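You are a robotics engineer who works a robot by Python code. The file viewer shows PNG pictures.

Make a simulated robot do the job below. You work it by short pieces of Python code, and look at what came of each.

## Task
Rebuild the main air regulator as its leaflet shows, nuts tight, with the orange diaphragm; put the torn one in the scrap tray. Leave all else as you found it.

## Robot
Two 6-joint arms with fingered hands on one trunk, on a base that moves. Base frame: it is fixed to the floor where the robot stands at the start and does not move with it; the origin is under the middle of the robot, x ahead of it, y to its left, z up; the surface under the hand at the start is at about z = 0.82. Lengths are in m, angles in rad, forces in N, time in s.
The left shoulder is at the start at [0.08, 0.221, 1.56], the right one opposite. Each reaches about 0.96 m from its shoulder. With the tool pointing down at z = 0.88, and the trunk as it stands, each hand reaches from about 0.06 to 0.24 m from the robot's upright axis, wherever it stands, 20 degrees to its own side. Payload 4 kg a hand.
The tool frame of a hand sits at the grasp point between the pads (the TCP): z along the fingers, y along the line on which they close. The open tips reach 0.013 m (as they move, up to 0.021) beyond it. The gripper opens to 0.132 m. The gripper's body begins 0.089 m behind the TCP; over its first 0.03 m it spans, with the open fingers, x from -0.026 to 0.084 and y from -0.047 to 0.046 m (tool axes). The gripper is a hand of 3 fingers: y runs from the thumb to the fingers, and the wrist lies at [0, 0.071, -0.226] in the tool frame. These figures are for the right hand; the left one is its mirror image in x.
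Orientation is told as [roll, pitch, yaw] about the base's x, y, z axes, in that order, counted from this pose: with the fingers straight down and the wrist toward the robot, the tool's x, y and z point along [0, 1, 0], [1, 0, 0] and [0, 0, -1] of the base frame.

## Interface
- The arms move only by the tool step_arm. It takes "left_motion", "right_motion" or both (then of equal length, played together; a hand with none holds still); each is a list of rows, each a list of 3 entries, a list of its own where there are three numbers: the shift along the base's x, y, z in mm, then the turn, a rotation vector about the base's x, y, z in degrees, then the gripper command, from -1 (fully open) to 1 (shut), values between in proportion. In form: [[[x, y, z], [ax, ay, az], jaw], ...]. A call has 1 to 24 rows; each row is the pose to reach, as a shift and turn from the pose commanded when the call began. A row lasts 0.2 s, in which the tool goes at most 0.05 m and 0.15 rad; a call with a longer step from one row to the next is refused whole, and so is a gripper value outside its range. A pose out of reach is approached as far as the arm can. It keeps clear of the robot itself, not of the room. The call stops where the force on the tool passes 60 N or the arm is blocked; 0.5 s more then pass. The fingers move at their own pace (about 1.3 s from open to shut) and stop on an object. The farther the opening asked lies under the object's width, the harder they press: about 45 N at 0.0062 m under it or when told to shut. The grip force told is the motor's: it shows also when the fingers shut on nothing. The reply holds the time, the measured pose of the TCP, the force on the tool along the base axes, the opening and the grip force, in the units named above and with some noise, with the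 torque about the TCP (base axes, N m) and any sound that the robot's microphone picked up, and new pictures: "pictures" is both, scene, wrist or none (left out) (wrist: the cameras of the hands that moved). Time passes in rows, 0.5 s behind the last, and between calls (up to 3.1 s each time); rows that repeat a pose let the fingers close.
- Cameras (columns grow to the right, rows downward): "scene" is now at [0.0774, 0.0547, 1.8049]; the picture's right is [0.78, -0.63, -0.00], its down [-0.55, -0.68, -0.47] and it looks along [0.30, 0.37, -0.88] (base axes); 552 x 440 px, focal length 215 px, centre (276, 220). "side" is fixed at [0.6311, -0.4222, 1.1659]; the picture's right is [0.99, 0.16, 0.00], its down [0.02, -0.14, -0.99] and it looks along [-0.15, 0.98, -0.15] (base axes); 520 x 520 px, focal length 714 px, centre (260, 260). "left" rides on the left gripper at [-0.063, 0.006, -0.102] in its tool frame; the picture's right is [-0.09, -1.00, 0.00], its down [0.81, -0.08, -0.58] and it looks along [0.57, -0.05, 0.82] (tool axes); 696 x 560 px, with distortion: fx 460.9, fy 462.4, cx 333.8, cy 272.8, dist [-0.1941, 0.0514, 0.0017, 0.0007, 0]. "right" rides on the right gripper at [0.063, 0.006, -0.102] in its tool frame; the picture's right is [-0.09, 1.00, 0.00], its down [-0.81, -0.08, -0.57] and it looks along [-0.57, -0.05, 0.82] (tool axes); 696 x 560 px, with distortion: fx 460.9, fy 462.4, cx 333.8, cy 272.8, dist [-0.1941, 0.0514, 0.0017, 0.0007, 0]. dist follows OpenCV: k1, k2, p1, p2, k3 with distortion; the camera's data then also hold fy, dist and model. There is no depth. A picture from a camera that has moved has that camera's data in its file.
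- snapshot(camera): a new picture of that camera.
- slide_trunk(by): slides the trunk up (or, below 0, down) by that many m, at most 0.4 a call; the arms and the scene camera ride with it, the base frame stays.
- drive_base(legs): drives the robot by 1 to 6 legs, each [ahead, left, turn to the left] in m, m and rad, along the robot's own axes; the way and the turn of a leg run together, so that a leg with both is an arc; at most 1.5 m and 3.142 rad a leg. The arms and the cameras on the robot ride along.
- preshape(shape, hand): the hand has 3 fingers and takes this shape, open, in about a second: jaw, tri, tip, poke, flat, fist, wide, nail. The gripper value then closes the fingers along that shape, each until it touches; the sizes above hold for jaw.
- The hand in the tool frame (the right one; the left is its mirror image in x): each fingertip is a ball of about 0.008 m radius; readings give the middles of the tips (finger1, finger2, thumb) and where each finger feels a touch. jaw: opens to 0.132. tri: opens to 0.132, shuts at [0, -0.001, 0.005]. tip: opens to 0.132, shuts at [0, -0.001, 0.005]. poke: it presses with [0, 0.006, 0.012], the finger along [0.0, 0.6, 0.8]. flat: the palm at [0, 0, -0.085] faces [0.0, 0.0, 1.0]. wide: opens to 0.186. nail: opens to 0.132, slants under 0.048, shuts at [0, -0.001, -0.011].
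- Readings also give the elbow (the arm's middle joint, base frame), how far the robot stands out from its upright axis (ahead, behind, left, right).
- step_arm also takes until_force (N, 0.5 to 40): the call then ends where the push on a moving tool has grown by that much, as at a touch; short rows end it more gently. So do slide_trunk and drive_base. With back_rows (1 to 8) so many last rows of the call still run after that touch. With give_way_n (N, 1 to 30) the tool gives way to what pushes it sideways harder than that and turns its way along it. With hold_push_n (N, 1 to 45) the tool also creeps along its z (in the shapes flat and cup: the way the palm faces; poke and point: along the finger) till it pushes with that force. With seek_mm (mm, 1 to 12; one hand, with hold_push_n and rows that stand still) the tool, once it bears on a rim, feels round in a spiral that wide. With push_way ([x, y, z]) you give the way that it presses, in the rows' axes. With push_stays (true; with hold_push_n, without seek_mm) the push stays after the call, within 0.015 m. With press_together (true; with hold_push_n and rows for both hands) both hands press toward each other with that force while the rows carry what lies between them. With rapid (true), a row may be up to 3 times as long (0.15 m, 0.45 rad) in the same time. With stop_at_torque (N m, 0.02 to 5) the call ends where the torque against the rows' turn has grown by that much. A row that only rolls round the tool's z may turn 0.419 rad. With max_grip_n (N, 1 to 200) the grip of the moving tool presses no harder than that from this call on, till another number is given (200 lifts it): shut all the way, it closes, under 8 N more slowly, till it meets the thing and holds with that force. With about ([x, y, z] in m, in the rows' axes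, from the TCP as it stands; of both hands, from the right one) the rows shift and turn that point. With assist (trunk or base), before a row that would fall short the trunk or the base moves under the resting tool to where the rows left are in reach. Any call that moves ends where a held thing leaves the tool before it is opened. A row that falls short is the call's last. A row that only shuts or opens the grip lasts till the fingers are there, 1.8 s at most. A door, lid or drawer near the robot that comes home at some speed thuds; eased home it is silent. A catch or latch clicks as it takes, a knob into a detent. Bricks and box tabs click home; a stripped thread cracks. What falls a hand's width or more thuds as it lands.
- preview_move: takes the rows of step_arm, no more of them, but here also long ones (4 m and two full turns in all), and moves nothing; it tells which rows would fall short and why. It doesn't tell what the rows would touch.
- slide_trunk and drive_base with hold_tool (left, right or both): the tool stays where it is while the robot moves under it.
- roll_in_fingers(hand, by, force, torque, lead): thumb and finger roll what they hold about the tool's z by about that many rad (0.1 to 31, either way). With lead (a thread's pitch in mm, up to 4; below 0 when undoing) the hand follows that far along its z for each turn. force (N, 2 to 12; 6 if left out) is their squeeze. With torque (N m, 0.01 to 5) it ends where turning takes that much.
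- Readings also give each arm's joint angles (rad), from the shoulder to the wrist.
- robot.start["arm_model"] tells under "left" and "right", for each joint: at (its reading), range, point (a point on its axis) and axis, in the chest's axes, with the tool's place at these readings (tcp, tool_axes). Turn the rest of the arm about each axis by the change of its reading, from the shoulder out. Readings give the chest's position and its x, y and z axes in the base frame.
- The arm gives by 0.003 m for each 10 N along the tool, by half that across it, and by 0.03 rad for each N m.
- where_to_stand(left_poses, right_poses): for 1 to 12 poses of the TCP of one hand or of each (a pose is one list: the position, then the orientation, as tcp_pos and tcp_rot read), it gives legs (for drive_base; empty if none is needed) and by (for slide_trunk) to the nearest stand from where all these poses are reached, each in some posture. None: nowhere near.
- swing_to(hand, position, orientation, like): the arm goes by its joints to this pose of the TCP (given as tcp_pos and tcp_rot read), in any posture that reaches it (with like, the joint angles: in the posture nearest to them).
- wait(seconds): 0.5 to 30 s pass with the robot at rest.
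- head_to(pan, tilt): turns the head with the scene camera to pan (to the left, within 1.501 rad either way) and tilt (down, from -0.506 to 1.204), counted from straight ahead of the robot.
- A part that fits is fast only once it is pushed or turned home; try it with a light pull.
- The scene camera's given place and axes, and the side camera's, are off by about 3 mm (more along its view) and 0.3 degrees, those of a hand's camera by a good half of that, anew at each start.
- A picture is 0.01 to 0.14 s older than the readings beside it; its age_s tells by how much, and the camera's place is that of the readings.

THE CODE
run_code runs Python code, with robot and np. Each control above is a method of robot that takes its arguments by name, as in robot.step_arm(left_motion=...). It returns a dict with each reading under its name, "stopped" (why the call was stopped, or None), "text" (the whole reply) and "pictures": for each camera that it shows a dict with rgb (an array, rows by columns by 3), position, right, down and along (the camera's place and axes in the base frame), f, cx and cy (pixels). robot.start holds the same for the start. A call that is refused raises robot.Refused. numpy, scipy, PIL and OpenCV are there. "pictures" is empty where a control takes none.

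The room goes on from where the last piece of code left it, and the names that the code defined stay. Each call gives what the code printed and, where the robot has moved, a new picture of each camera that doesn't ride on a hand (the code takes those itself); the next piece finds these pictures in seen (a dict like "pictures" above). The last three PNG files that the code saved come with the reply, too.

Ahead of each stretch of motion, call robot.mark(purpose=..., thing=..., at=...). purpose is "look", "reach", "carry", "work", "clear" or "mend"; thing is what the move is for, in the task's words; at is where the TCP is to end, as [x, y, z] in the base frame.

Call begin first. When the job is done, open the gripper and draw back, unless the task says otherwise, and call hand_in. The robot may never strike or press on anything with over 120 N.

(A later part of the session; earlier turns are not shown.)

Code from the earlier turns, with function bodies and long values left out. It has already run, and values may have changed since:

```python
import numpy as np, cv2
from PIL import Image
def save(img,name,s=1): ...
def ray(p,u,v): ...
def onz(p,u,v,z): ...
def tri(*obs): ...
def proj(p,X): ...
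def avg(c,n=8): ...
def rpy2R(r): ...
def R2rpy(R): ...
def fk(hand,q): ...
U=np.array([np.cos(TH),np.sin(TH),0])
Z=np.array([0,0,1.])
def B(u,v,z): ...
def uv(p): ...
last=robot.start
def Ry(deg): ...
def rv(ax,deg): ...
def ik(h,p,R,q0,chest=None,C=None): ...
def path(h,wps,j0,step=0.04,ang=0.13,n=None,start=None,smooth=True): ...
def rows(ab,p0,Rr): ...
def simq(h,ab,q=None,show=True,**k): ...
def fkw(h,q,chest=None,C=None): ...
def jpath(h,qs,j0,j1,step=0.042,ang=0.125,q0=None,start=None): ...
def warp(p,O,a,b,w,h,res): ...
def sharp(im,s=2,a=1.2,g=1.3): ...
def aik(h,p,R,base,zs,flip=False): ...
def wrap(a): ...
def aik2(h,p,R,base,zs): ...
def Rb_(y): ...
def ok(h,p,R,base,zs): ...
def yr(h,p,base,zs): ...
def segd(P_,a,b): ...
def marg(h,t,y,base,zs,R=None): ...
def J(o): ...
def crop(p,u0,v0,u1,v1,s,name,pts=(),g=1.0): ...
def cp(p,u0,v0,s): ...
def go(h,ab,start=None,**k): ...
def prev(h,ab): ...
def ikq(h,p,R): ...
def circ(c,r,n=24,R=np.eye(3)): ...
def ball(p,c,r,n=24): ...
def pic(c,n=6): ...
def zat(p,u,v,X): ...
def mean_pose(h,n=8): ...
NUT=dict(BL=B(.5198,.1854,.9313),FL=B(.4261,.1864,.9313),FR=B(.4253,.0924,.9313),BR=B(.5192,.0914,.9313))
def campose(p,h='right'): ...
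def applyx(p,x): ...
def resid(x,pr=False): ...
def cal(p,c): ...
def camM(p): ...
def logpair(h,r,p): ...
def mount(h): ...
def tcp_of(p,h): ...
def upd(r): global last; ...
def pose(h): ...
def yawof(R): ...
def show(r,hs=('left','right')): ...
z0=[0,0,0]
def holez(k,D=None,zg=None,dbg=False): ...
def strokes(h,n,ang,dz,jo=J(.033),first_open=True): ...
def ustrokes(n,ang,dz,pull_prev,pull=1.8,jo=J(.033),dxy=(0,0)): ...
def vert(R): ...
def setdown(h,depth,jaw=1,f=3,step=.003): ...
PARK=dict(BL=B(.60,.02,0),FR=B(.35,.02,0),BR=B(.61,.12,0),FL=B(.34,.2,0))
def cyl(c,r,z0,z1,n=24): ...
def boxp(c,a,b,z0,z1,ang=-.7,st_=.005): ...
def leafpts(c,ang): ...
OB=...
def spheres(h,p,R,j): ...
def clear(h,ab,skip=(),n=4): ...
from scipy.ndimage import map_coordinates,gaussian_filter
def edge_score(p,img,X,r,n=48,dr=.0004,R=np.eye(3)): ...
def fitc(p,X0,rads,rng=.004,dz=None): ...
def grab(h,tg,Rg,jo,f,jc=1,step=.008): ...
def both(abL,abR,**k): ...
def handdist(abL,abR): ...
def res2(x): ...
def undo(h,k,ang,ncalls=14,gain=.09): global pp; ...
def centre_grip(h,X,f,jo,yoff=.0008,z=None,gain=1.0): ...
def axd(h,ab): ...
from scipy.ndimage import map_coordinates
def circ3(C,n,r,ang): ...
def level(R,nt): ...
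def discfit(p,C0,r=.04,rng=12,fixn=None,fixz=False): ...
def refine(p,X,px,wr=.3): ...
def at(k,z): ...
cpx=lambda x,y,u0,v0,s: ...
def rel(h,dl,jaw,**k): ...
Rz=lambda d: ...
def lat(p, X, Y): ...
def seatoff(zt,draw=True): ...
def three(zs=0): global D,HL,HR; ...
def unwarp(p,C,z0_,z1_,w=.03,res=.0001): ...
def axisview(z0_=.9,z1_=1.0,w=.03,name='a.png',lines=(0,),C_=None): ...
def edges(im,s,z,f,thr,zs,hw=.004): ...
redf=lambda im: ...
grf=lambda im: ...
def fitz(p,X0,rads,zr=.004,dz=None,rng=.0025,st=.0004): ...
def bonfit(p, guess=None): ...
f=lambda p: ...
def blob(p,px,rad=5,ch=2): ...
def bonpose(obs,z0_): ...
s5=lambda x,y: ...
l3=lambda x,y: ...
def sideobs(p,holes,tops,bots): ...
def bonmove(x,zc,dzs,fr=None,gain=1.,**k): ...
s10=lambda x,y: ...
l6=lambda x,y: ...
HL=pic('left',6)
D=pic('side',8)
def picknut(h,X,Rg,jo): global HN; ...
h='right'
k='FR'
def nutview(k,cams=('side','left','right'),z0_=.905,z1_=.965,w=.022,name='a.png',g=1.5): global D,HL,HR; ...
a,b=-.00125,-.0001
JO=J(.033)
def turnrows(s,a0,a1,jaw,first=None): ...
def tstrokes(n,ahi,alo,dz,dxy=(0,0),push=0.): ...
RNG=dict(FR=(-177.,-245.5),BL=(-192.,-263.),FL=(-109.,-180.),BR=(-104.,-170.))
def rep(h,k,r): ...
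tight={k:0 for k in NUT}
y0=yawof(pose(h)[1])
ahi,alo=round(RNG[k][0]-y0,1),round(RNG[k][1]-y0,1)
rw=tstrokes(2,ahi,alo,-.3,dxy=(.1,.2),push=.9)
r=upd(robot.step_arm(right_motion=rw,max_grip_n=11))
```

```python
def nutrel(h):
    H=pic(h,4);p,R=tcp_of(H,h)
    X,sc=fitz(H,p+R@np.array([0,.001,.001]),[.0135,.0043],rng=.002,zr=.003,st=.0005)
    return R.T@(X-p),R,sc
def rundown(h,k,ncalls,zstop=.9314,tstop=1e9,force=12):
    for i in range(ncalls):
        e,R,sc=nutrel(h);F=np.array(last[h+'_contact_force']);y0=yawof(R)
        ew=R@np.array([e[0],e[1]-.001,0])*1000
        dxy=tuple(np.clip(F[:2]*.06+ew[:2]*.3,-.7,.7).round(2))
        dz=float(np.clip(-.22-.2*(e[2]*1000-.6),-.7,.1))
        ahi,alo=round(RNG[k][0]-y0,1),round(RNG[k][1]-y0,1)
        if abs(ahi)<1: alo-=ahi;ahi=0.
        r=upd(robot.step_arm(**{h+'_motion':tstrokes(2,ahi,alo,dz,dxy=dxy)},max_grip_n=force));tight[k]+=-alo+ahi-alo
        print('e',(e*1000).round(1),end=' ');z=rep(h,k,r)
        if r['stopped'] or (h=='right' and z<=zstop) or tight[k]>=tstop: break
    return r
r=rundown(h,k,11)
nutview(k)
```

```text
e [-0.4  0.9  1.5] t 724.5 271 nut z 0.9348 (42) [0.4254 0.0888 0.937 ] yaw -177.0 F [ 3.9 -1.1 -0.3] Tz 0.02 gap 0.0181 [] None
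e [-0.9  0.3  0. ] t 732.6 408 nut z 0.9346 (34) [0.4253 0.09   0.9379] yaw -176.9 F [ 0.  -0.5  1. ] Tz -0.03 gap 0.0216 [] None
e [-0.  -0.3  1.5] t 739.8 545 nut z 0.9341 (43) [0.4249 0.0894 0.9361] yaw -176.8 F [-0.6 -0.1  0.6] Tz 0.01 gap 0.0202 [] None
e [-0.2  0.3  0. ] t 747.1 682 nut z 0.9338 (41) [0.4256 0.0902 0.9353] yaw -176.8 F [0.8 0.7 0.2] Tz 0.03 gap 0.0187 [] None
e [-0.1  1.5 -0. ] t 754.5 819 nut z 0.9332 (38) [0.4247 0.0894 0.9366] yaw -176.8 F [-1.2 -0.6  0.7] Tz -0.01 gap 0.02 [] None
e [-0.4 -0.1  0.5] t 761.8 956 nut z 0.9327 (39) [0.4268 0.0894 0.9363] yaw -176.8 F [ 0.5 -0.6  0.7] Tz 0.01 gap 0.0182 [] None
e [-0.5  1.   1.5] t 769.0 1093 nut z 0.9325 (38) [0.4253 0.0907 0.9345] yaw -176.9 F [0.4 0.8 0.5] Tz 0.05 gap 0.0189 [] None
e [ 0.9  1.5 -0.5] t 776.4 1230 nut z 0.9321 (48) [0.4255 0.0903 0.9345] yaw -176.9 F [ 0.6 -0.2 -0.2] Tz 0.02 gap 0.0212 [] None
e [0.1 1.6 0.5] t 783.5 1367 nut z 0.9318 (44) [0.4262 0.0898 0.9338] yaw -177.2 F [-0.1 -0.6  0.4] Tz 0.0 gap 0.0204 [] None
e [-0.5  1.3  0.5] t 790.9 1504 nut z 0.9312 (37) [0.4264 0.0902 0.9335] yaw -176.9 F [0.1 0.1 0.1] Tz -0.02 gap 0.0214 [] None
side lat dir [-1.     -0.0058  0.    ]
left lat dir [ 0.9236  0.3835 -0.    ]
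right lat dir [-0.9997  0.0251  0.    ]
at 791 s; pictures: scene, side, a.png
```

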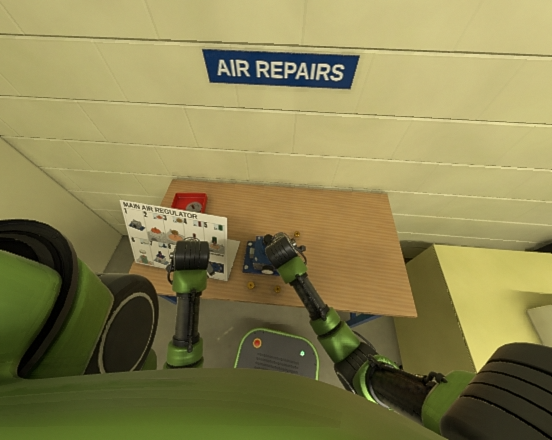

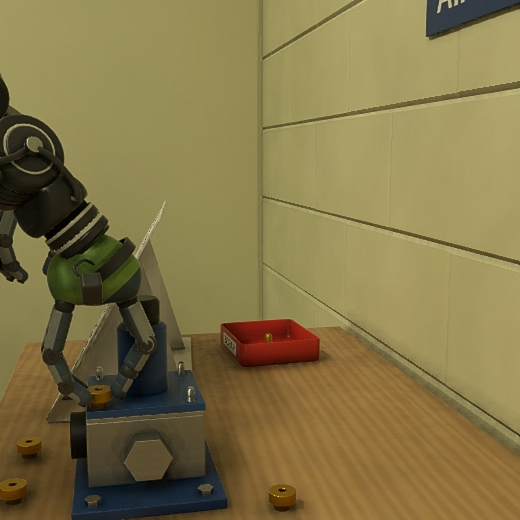

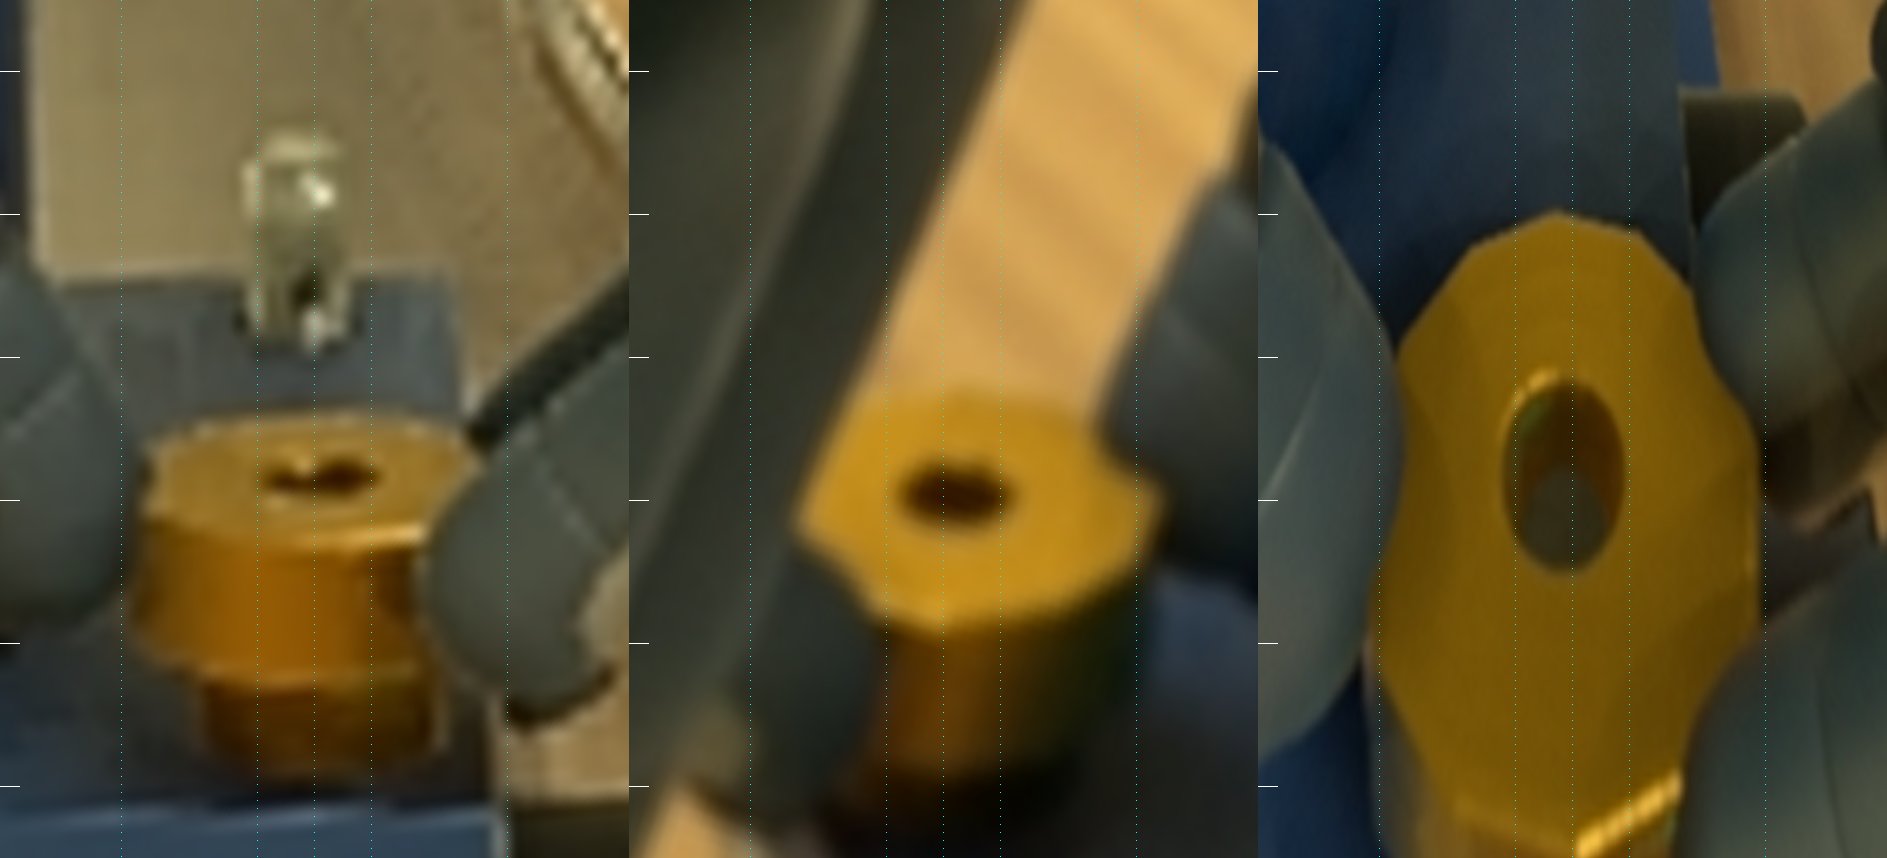

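```python
def tq(r,h):
    return r[h+'_torque'][2]
def slowstroke(h,k,T,force=20,step=11.5):
    y0=yawof(pose(h)[1]);a=RNG[k][1]-y0;m=int(np.ceil(abs(a)/step))
    r=upd(robot.step_arm(**{h+'_motion':[[z0,[0,0,round(a*i/m,2)],1] for i in range(1,m+1)]},stop_at_torque=T,max_grip_n=force))
    y1=yawof(pose(h)[1]);tight[k]+=y0-y1
    print('t',r['time_s'],'turned %.1f'%(y0-y1),round(tight[k]),'yaw %.1f'%y1,'T',r[h+'_torque'],'F',r[h+'_contact_force'],'gap',r[h+'_finger_gap'],r['stopped'],[(x,r[x]) for x in r if 'lean' in x or 'sound' in x or 'heard' in x or 'micro' in x])
    return r
def regrip(h,k,dz=-.2,force=20):
    y0=yawof(pose(h)[1]);a=round(RNG[k][0]-y0,1);s=[0,0,dz]
    r=upd(robot.step_arm(**{h+'_motion':[[z0,z0,JO]]+turnrows(s,0,a,JO,first=s)+[[s,[0,0,a],1]]},max_grip_n=force));rep(h,k,r);return r
for i in range(4):
    r=slowstroke(h,k,.15)
    if r['stopped']: break
    regrip(h,k)
print(r['text'][:900])
```

```text
t 792.8 turned 68.7 1573 yaw -245.6 T [0.08, 0.06, 0.03] F [-3.9, -0.2, 0.4] gap 0.0202 None []
t 796.2 1573 nut z 0.9310 (41) [0.4251 0.0896 0.9333] yaw -176.8 F [-0.1  0.9 -0.5] Tz 0.07 gap 0.0187 [] None
t 798.1 turned 69.1 1642 yaw -245.9 T [0.05, 0.03, 0.03] F [-1.9, -1.7, -0.2] gap 0.018 None []
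t 801.5 1642 nut z 0.9306 (38) [0.4258 0.0907 0.9334] yaw -176.6 F [-0.1 -0.5 -0.7] Tz -0.04 gap 0.0201 [] None
t 803.4 turned 69.1 1711 yaw -245.7 T [0.06, 0.05, 0.07] F [-3.4, -0.6, 0.2] gap 0.0202 None []
t 806.8 1711 nut z 0.9307 (41) [0.4263 0.0897 0.934 ] yaw -176.9 F [ 1.6  0.  -0.5] Tz -0.02 gap 0.0185 [] None
t 808.4 turned 44.5 1755 yaw -221.4 T [0.04, 0.02, -0.12] F [1.0, 1.1, 0.1] gap 0.0177 stopped in row 6 (right hand): the torque grew by the amount asked; the commanded pose is now the measured one []
time_s: 808.4
left_tcp_pos: [0.1924, 0.4494, 1.0198]
left_tcp_rot: [-0.003, -0.002, -2.054]
left_contact_force: [0.0, -0.5, -0.6]
left_torque: [0.04, 0.0, 0.02]
left_finger_gap: 0.0349
left_finger_force: 0.1
left_shape: tip
left_fingertips: [[-0.0123, 0.0244, 0.0051], [0.0126, 0.0247, 0.0045], [-0.0007, -0.0257, 0.0034]]
left_joint angles: [0.171, -0.48, 0.0, 2.505, -0.408, -1.449, -2.557]
left_elbow: [-0.1367, 0.2535, 1.1311]
right_tcp_pos: [0.3608, 0.242, 0.9334]
right_tcp_rot: [-0.006, -0.002, 2.799]
right_contact_force: [1.0, 1.1, 0.1]
right_torque: [0.04, 0.02, -0.12]
right_finger_gap: 0.0177
right_finger_force: 20.5
right_shape: jaw
right_fingertips: [[0.0113, 0.0149, 0.0052], [-0.0131, 0.0158, 0.0048], [0.0004, -0.0179, 0.0041]]
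right_touch: [[0.0071, 0.0112, 0.0047], [-0.0086, 0.0117, 0.0052], [0.0, -0.0117, 0.0043]]
right_joint angles: [-0.85, 0.126, 0.0, 1.693, -0.695, -1.677,
at 808 s; pictures: scene, side
```

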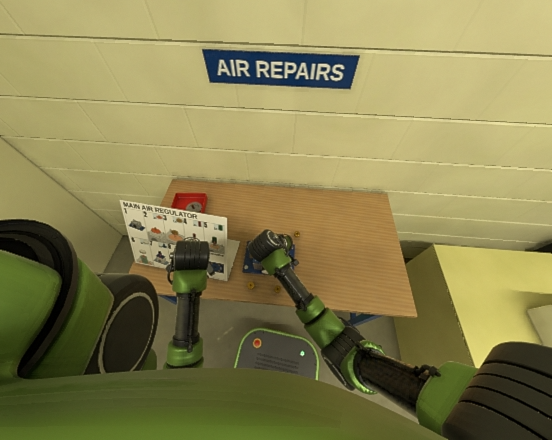

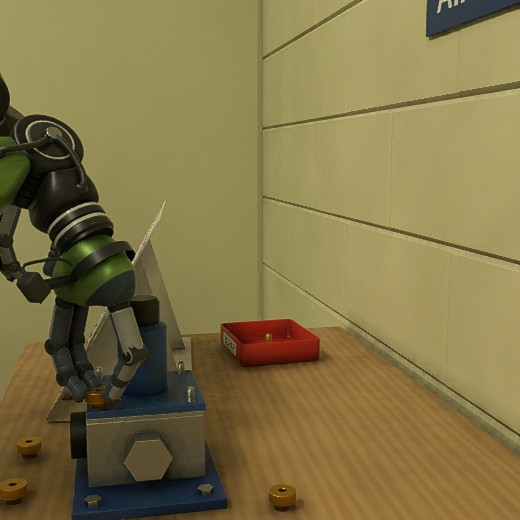

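```python
def phase(h):
    H=pic(h,6);p,R=tcp_of(H,h)
    X,sc=fitz(H,p+R@np.array([0,.001,.001]),[.0133,.0043],rng=.002,zr=.003,st=.0005)
    img=gaussian_filter(H['rgb'].astype(float),(.7,.7,0));best=[]
    for rr in (.0134,.0136,.0138,.014):
        for ph in np.arange(0,30,.5):
            a=np.radians(ph+np.arange(13)*30);Vx=np.c_[np.cos(a),np.sin(a),0*a];t=np.linspace(0,1,7)[:-1]
            E=np.vstack([Vx[i]*(1-x)+Vx[i+1]*x for i in range(12) for x in t])
            g=lambda r_:(lambda q:np.stack([map_coordinates(img[...,c],[q[:,1],q[:,0]],order=1) for c in range(3)],1))(proj(H,X+E*r_))
            best.append((np.linalg.norm(g(rr-.00025)-g(rr+.00025),axis=1).mean(),ph,rr))
    b=max(best);return b[1],round(b[0],1),H,X
ph=phase(h);print(ph[:2]);ims=[crop(ph[2],250,150,440,320,4,None)]
def nudge(h,a,force=20,n=None):
    m=n or max(1,int(np.ceil(abs(a)/5)))
    r=upd(robot.step_arm(**{h+'_motion':[[z0,[0,0,round(a*i/m,2)],1] for i in range(1,m+1)]+[[z0,[0,0,a],1]]*2},max_grip_n=force));tight[k]-=a
    ph=phase(h)
    print('t',r['time_s'],'yaw %.1f'%yawof(pose(h)[1]),'phase',ph[:2],'T',r[h+'_torque'],'F',r[h+'_contact_force'],r['stopped'],[(x,r[x]) for x in r if 'mean' in x and h in x or 'lean' in x or 'sound' in x or 'heard' in x or 'micro' in x])
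    return r,ph
r,ph=nudge(h,-10);ims.append(crop(ph[2],250,150,440,320,4,None))
Image.fromarray(np.hstack(ims)).save('a.png')
```

```text
(np.float64(8.0), np.float64(21.8))
t 809.4 yaw -230.5 phase (np.float64(5.5), np.float64(23.8)) T [0.02, 0.02, 0.36] F [-0.9, -3.8, 0.3] None [('right_mean force', [-0.8, -3.67, 0.1])]
at 809 s; pictures: scene, side, a.png
```

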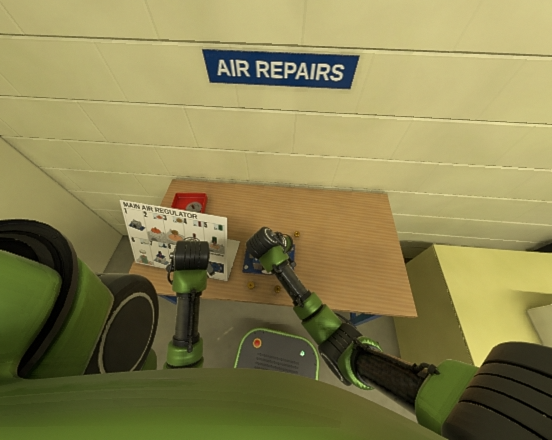

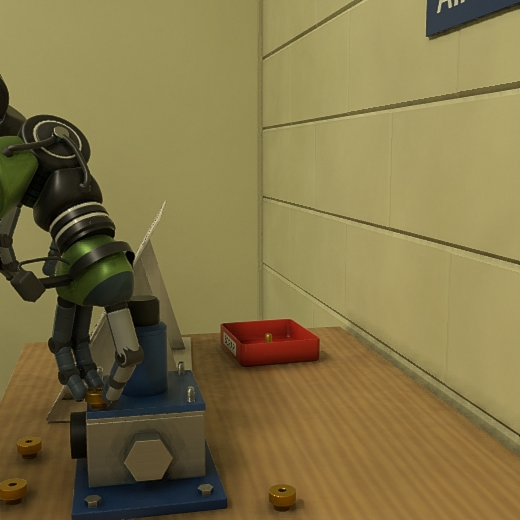

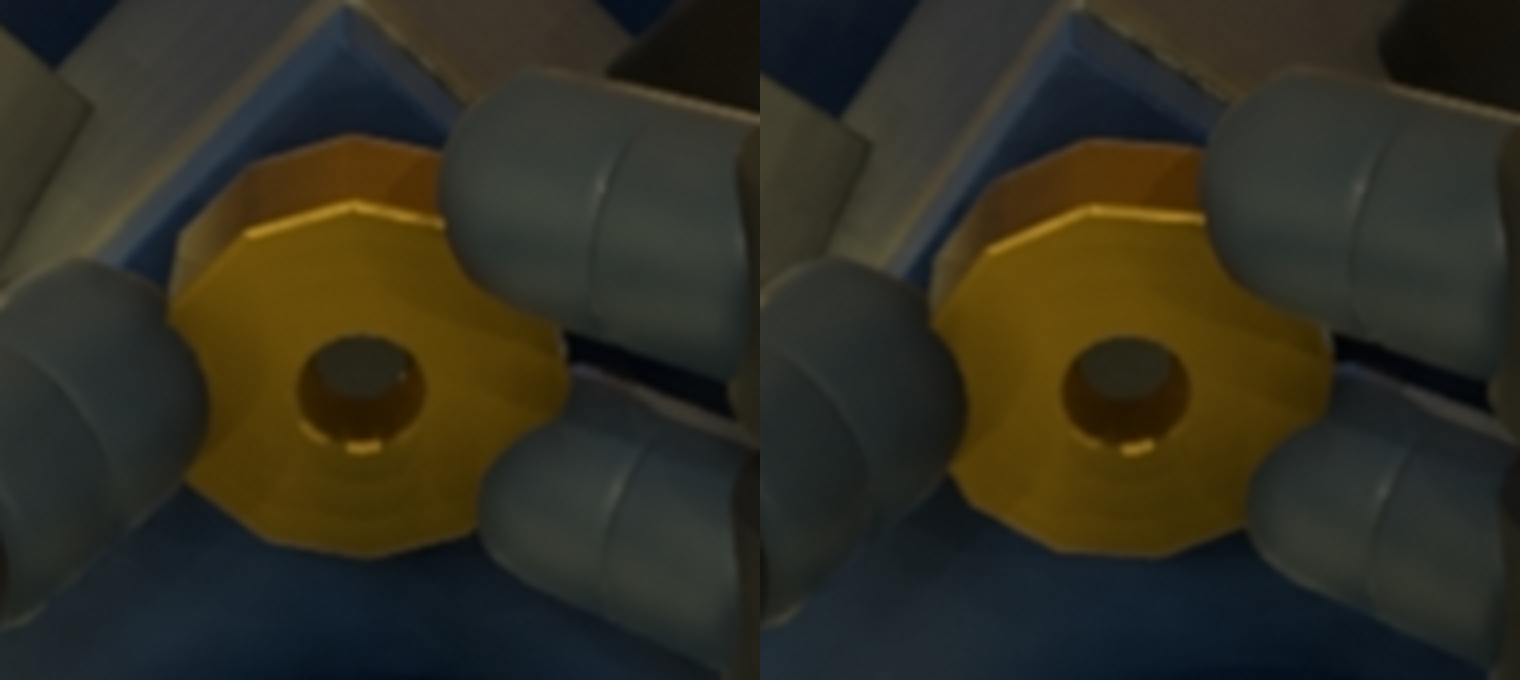

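```python
OB['nFRs']=cyl(NUT['FR'],.0137,.912,.931)
pR,RR=pose('right');j1=J(.038);jo=J(.042)
tg=PARK['BL'].copy();tg[2]=.862
ab1=[(pR,RR,j1),(pR+Z*.01,RR,j1),(pR+Z*.026-B(.003,.005,0),RR,j1)]
def toBL(start): return path('right',[(B(.45,.035,.962),Rb_(-218),jo),(B(.54,.012,.935),Rb_(-203),jo),(tg+Z*.025-U*.006,Rb_(-195),jo),(tg,Rb_(-195),jo)],j1,start=start,step=.04)
ab2=toBL(ab1[-1][:2])
for ab in (ab1,ab2): print(len(ab),clear('right',ab))
ok=prev('right',ab1+ab2)
for p,R,j in ab1+ab2: print(uv(p),end=' ')
```

```text
3 [(0.005, 'nFRs', 'tip', 0), (0.009, 'plate', 'tip', 0), (0.015, 'studs', 'tip', 0), (0.016, 'body', 'tip', 0)]
9 [(0.016, 'nBL', 'tip', 8), (0.017, 'nFRs', 'tip', 0), (0.022, 'studs', 'tip', 0), (0.029, 'body', 'k1', 8)]
12 every row is in reach
[0.4266 0.0887 0.9342] [0.4266 0.0887 0.9442] [0.4236 0.0837 0.9602] [0.427  0.0687 0.9612] [0.4391 0.0431 0.962 ] [0.4614 0.0309 0.9611] [0.4928 0.0217 0.9537] [0.5255 0.0144 0.9418] [0.5532 0.0119 0.9274] [0.5803 0.0168 0.9055] [0.5957 0.0193 0.8787] [0.5989 0.0192 0.862 ]
at 809 s; pictures: scene, side
```

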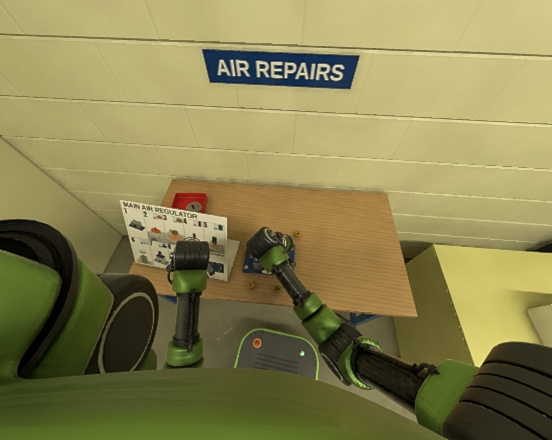

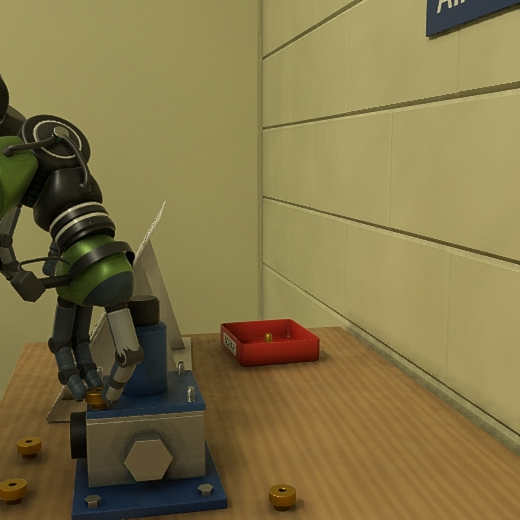

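```python
robot.mark(purpose='clear',thing='nut (front right)',at=ab1[-1][0].tolist())
r=go('right',ab1);show(r,['right'])
H=pic('right',6);crop(H,230,60,470,260,4,'c.png')
robot.mark(purpose='reach',thing='nut (back left)',at=PARK['BL'].tolist())
r=go('right',toBL(None));show(r,['right'])
HR=pic('right',6);D=pic('side',10);print('FR',holez('FR',D))
X,sc=fitz(HR,PARK['BL'],[.0135,.0043],rng=.005,zr=.003,st=.001);print(uv(X),sc)
crop(HR,180,60,520,340,3,'a.png',[circ(X,.0135,20),circ(X,.0043,10)]);crop(D,60,340,230,430,7,'b.png');
```

```text
t 811.6 stopped: None
right uvz [0.4234 0.084  0.9586] tilt [0.16 0.37] yaw -230.9 F [-0.2 -0.2  0.4] T [-0.01, 0.0, 0.02] gap 0.0382 gf 0.2 q [-0.84  0.16  1.74 -0.72 -1.83 -1.74]
t 813.9 stopped: None
right uvz [0.5963 0.0185 0.8631] tilt [0.22 0.22] yaw -195.1 F [-0.2  0.6 -0.4] T [0.0, -0.03, -0.02] gap 0.042 gf 0.1 q [-0.49  0.36  1.16 -0.48 -0.98 -2.35]
FR (np.float64(0.9308999999999998), np.float32(52.536053))
[0.5982 0.0165 0.8393] 13.540682569630087
at 814 s; pictures: scene, side, c.png, a.png, b.png
```

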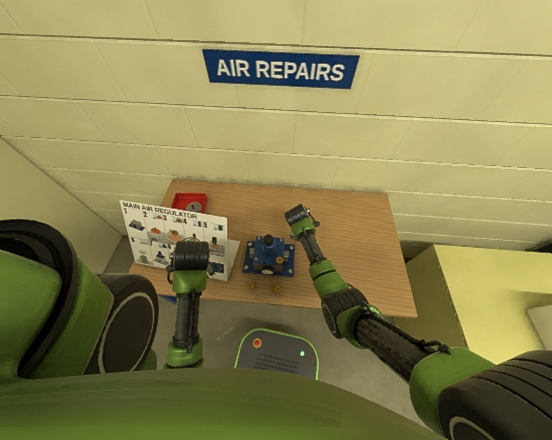

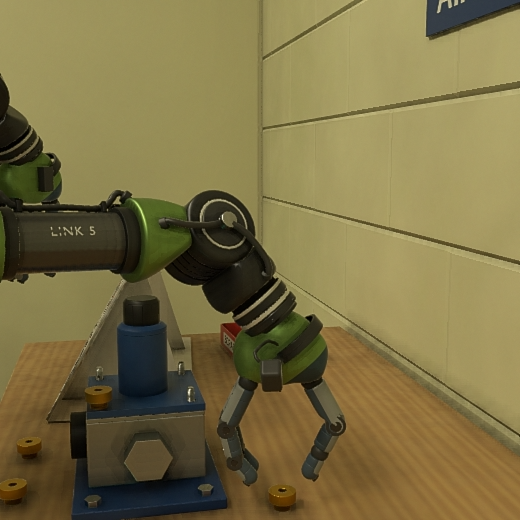

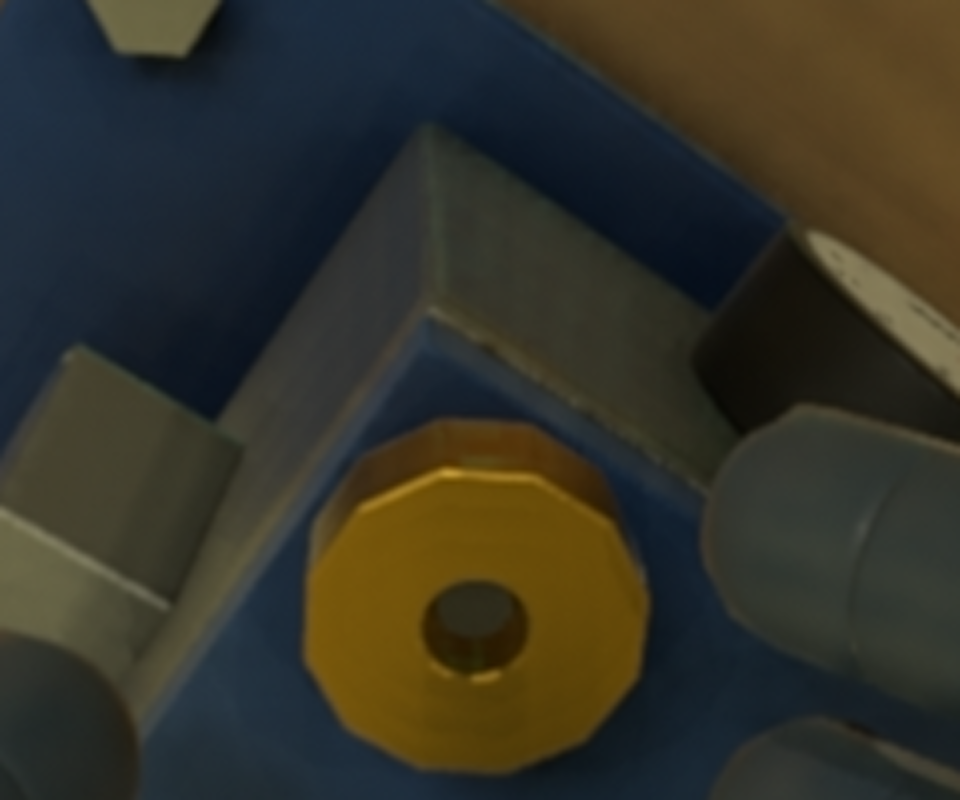

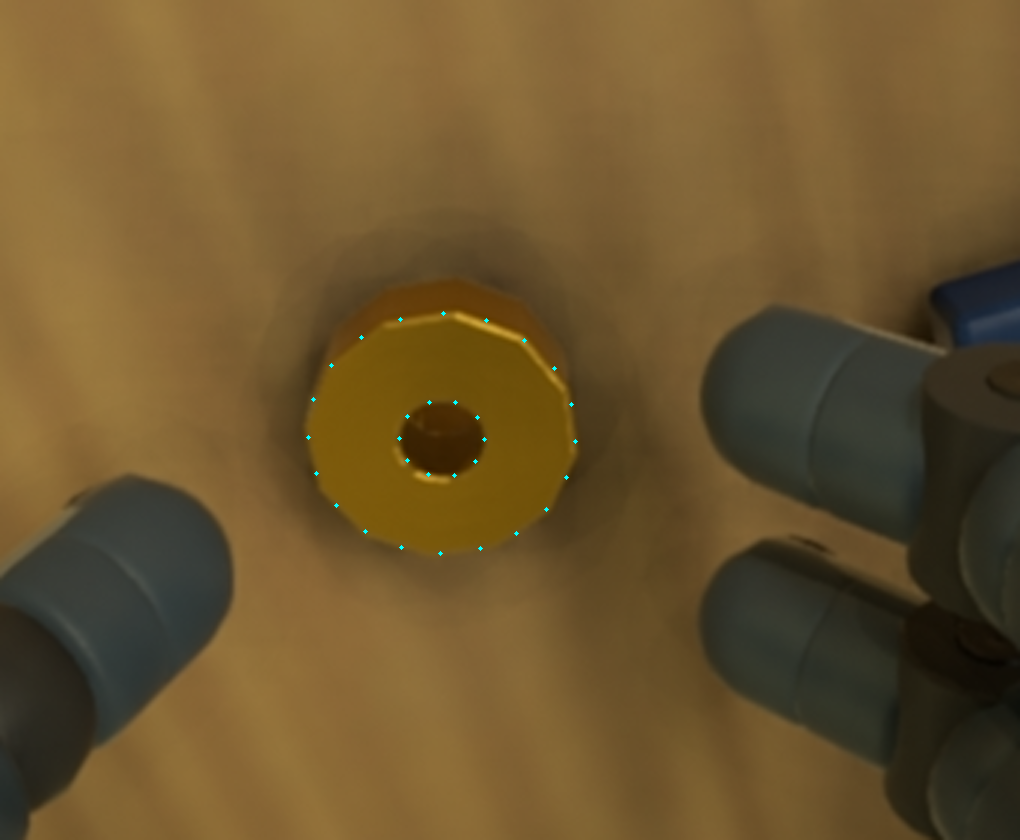

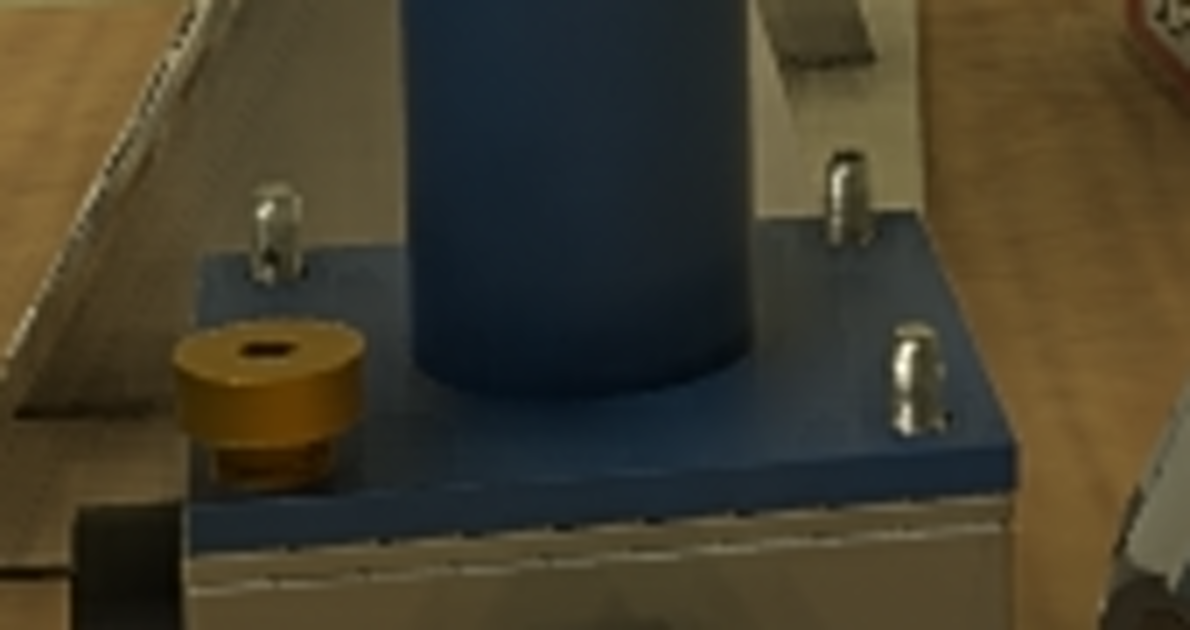

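```python
for nm in ('D0','S2','S3','N0'):
    v=globals().get(nm)
    try: print(nm,v['rgb'].shape,[ (k_,holez(k_,cal(v,'side'))) for k_ in NUT] if v['rgb'].shape[0]==520 else '')
    except Exception as e: print(nm,type(v),e)
def picknut(h,X,Rg,jo,F=8):
    global HN
    p0,R_=pose(h);t=X-.0005*Rg[:,1];t[2]=X[2]+.003
    r=go(h,path(h,[(t+Z*.009,Rg,J(.039)),(t,Rg,J(.035))],jo,n=3));show(r,[h])
    HN=pic(h,6);p0,R_=pose(h)
    X,sc=fitz(HN,X,[.0135,.0043],rng=.003,zr=.003,st=.0005);e=R_.T@(X-p0);print(uv(X),sc,e)
    if abs(e[0])<.004 and abs(e[1]-.0005)<.004 and -.002<e[2]<.007:
        r=centre_grip(h,X,F,J(.035),yoff=.0005,z=X[2]+.0006);show(r,[h]);print(r[h+'_fingertips'])
    HN=pic(h,6);p0,R_=pose(h)
    X,sc=fitz(HN,p0+R_@np.array([0,.001,.0006]),[.0135,.0043],rng=.002,zr=.003,st=.0003);e=R_.T@(X-p0);print(uv(X),sc,e)
    crop(HN,220,120,480,340,4,'a.png',[circ(X,.0135,20),circ(X,.0043,10),circ(X-Z*.01,.0135,20)])
    return e
en=picknut('right',X,Rb_(-195),jo)
h='right';k='BL';OB.pop('nBL');p0,R_=pose(h);Rg=Rb_(-194)
tg=at(k,.9485)-Rg@np.array([en[0],en[1],0])
ab=path(h,[(p0+Z*.045,R_,1),(B(.60,.11,.95),Rb_(-200),1),(B(.565,.178,.958),Rb_(-198),1),(tg+Z*.008+B(.012,.002,0),Rg,1),(tg,Rg,1)],1,step=.03)
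print(len(ab),clear(h,ab));prev(h,ab);print(handdist([(*pose('left'),J(.035))],ab))
for p,R,j in ab: print(uv(p),end=' ')
```

```text
D0 (520, 520, 3) [('BL', (np.float64(0.9304999999999999), np.float32(47.648422))), ('FL', (np.float64(0.9401999999999988), np.float32(56.554153))), ('FR', (np.float64(0.9306999999999999), np.float32(49.210873))), ('BR', (np.float64(0.9368999999999992), np.float32(50.460335)))]
S2 (440, 552, 3) 
S3 (440, 552, 3) 
N0 <class 'dict'> 'rgb'
t 815.1 stopped: None
right uvz [0.5977 0.0185 0.8423] tilt [ 0.2  -0.35] yaw -195.1 F [-0.1 -0.8 -0.6] T [0.01, -0.01, -0.01] gap 0.0351 gf 0.1 q [-0.49  0.38  1.07 -0.51 -0.92 -2.31]
[0.5971 0.0186 0.8393] 14.219697630394304 [0.0001 0.0006 0.003 ]
t 817.2 stopped: None
right uvz [0.6003 0.0178 0.8387] tilt [ 0.27 -0.33] yaw -195.1 F [-0.1  0.3 -0.4] T [0.02, -0.01, 0.01] gap 0.02 gf 7.7 q [-0.49  0.39  1.05 -0.51 -0.91 -2.3 ]
   left_mean force : [-0.1, -0.03, -0.14]
   right_mean force : [0.12, 0.13, 0.01]
   right_touch : [[0.0087, 0.0118, 0.005], [-0.0095, 0.0128, 0.0057], [-0.0017, -0.0113, 0.0041]]
[[0.0119, 0.0177, 0.0052], [-0.0122, 0.0188, 0.0043], [-0.0001, -0.0181, 0.003]]
[0.5976 0.0186 0.8386] 13.307592278298412 [-0.0001  0.0028 -0.    ]
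12 [(0.007, 'bonnet', 'k2', 11), (0.015, 'studs', 'tip', 11), (0.023, 'plate', 'tip', 11), (0.03, 'body', 'tip', 11)]
12 every row is in reach
(np.float64(0.068), 11, 'box', 'wrist')
[0.6003 0.0178 0.8528] [0.6003 0.0178 0.8783] [0.6007 0.0225 0.8983] [0.6018 0.0407 0.9171] [0.6027 0.0665 0.9334] [0.602  0.0937 0.9453] [0.5986 0.1169 0.9513] [0.5909 0.1434 0.955 ] [0.5778 0.1679 0.9574] [0.558  0.1804 0.9579] [0.5328 0.1855 0.9562] [0.5223 0.1834 0.9485]
at 817 s; pictures: scene, side, a.png
```

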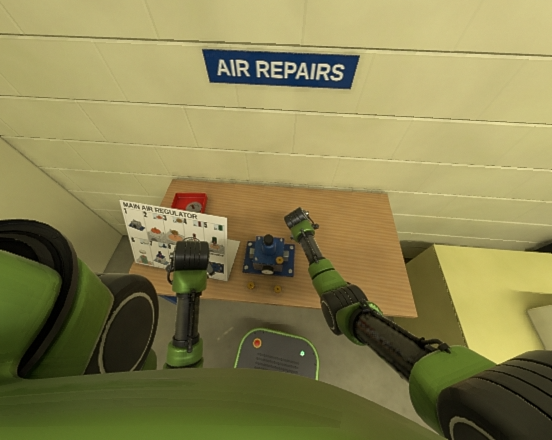

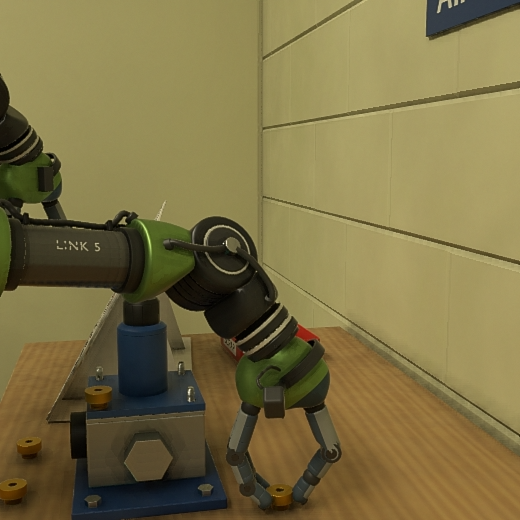

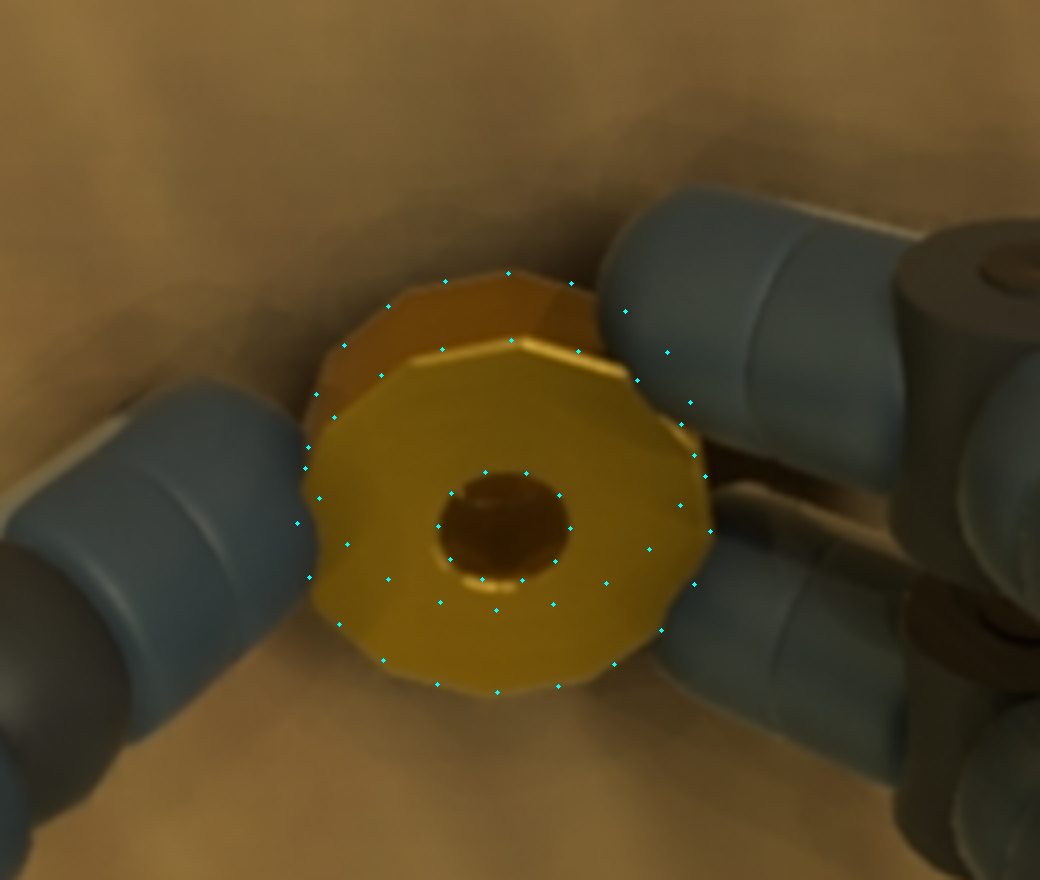

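```python
robot.mark(purpose='carry',thing='nut (back left)',at=at(k,.936).tolist())
r=go(h,ab);show(r,[h]);print(r['right_fingertips'])
nutview(k)
Image.fromarray(np.hstack([f(HL),f(HR)])).save('b.png')
```

```text
t 820.4 stopped: None
right uvz [0.5211 0.1836 0.9491] tilt [-0.31  0.15] yaw -193.8 F [-0.3 -0.1 -0.4] T [0.0, -0.05, 0.01] gap 0.0197 gf 7.3 q [-0.84  0.42  1.33 -0.56 -1.34 -2.17]
   right_touch : [[0.009, 0.0115, 0.005], [-0.0096, 0.0131, 0.0048], [-0.0027, -0.0112, 0.0046]]
[[0.0119, 0.0171, 0.0058], [-0.0122, 0.0188, 0.0043], [-0.0001, -0.0181, 0.003]]
side lat dir [-0.9938  0.111   0.    ]
left lat dir [ 0.6871  0.7266 -0.    ]
right lat dir [-0.9546  0.2977  0.    ]
at 820 s; pictures: scene, side, a.png, b.png
```

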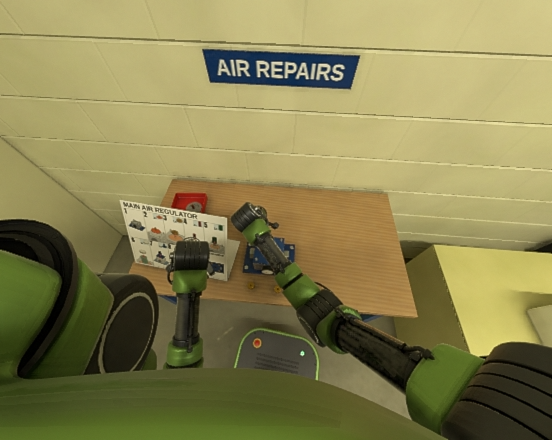

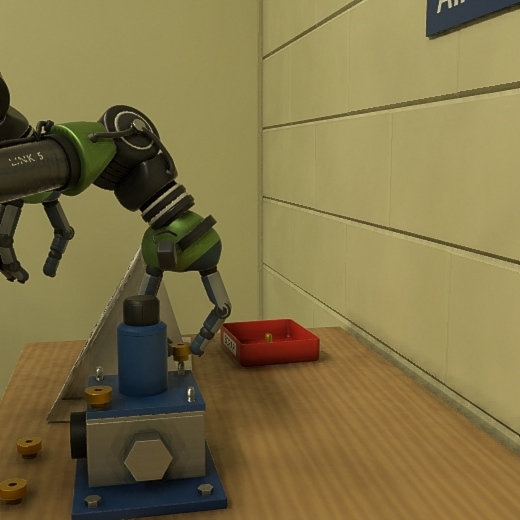

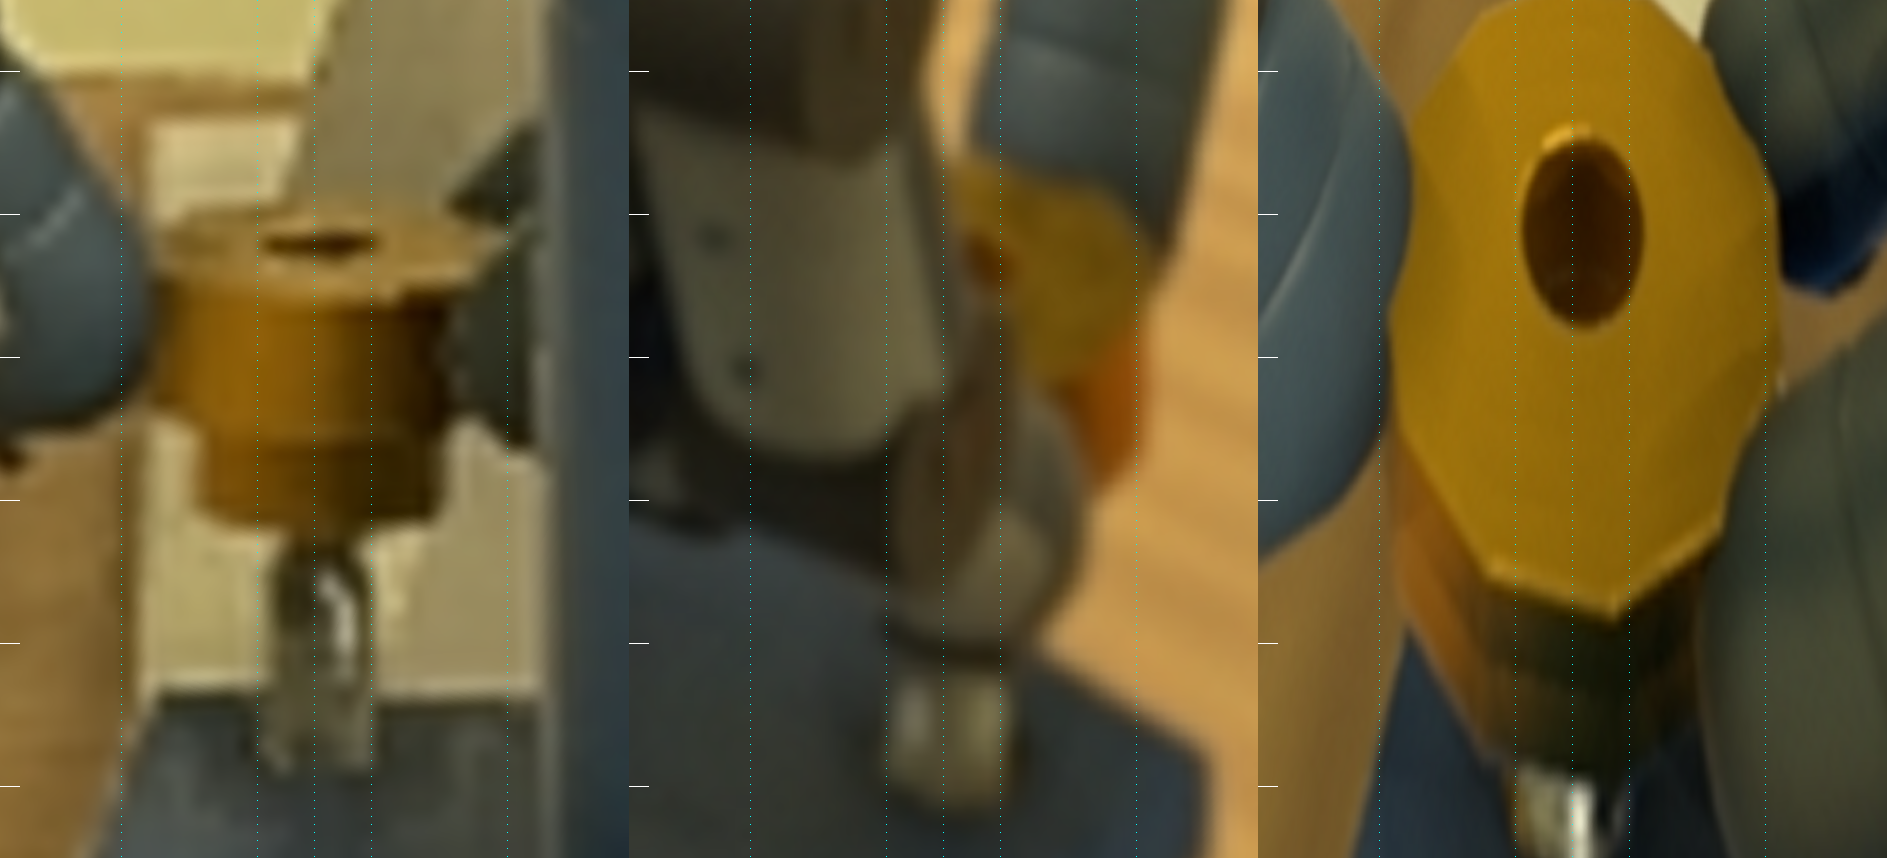

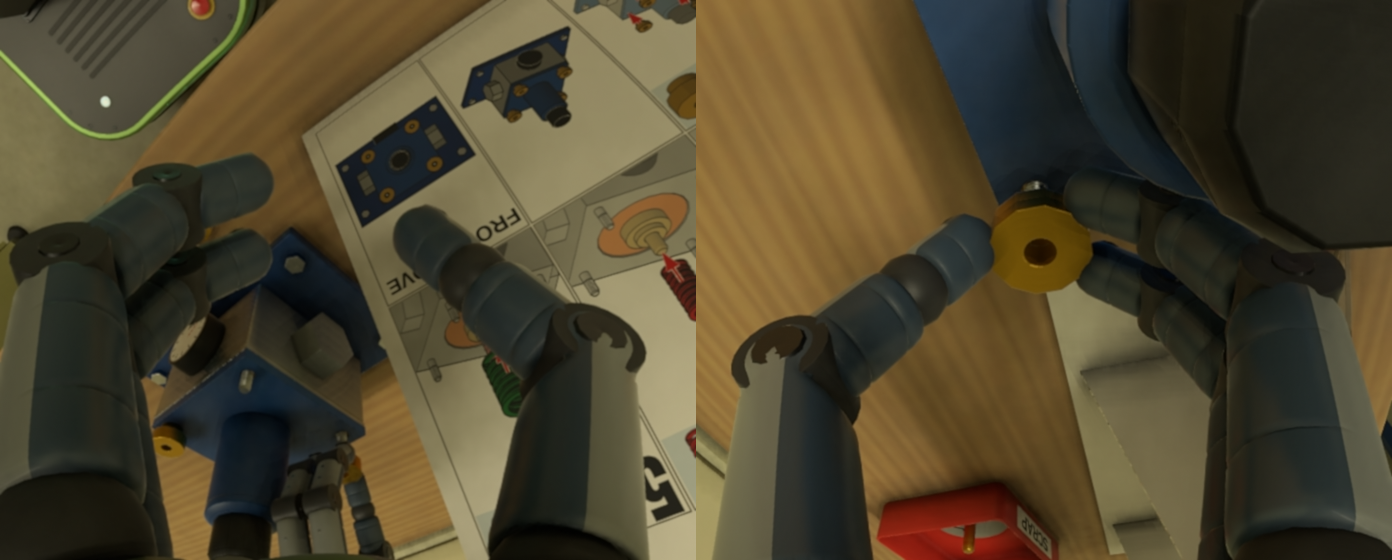

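```python
a,b=.0001,-.0005
r=rel('right',[(a,b,-.002),(a,b,-.004),(a,b,-.006),(a,b,-.008),(a,b,-.010),(a,b,-.012),(a,b,-.0135),(a,b,-.015)],1,until_force=3);show(r,['right'])
nutview(k);print(holez(k,D))
```

```text
t 822.8 stopped: stopped in row 8 (right hand): the force on the tool changed by as much as was asked; the commanded pose now lies on the row's line, as far along as the tool got
right uvz [0.5219 0.1839 0.9371] tilt [-0.35  0.15] yaw -193.6 F [-0.6 -0.2  0.4] T [0.04, -0.07, 0.01] gap 0.0199 gf 8.2 q [-0.83  0.41  1.3  -0.56 -1.31 -2.15]
   right_touch : [[0.0085, 0.0115, 0.0054], [-0.0103, 0.0134, 0.005], [-0.0021, -0.0124, 0.0039]]
   stopped in row 8 (right hand) : the force on the tool changed by as much as was asked; the commanded pose now lies on the row's line, as far along as the tool got
side lat dir [-0.9938  0.111   0.    ]
left lat dir [ 0.687   0.7267 -0.    ]
right lat dir [-0.9589  0.2837  0.    ]
(np.float64(0.9355999999999993), np.float32(29.537663))
at 823 s; pictures: scene, side, a.png
```

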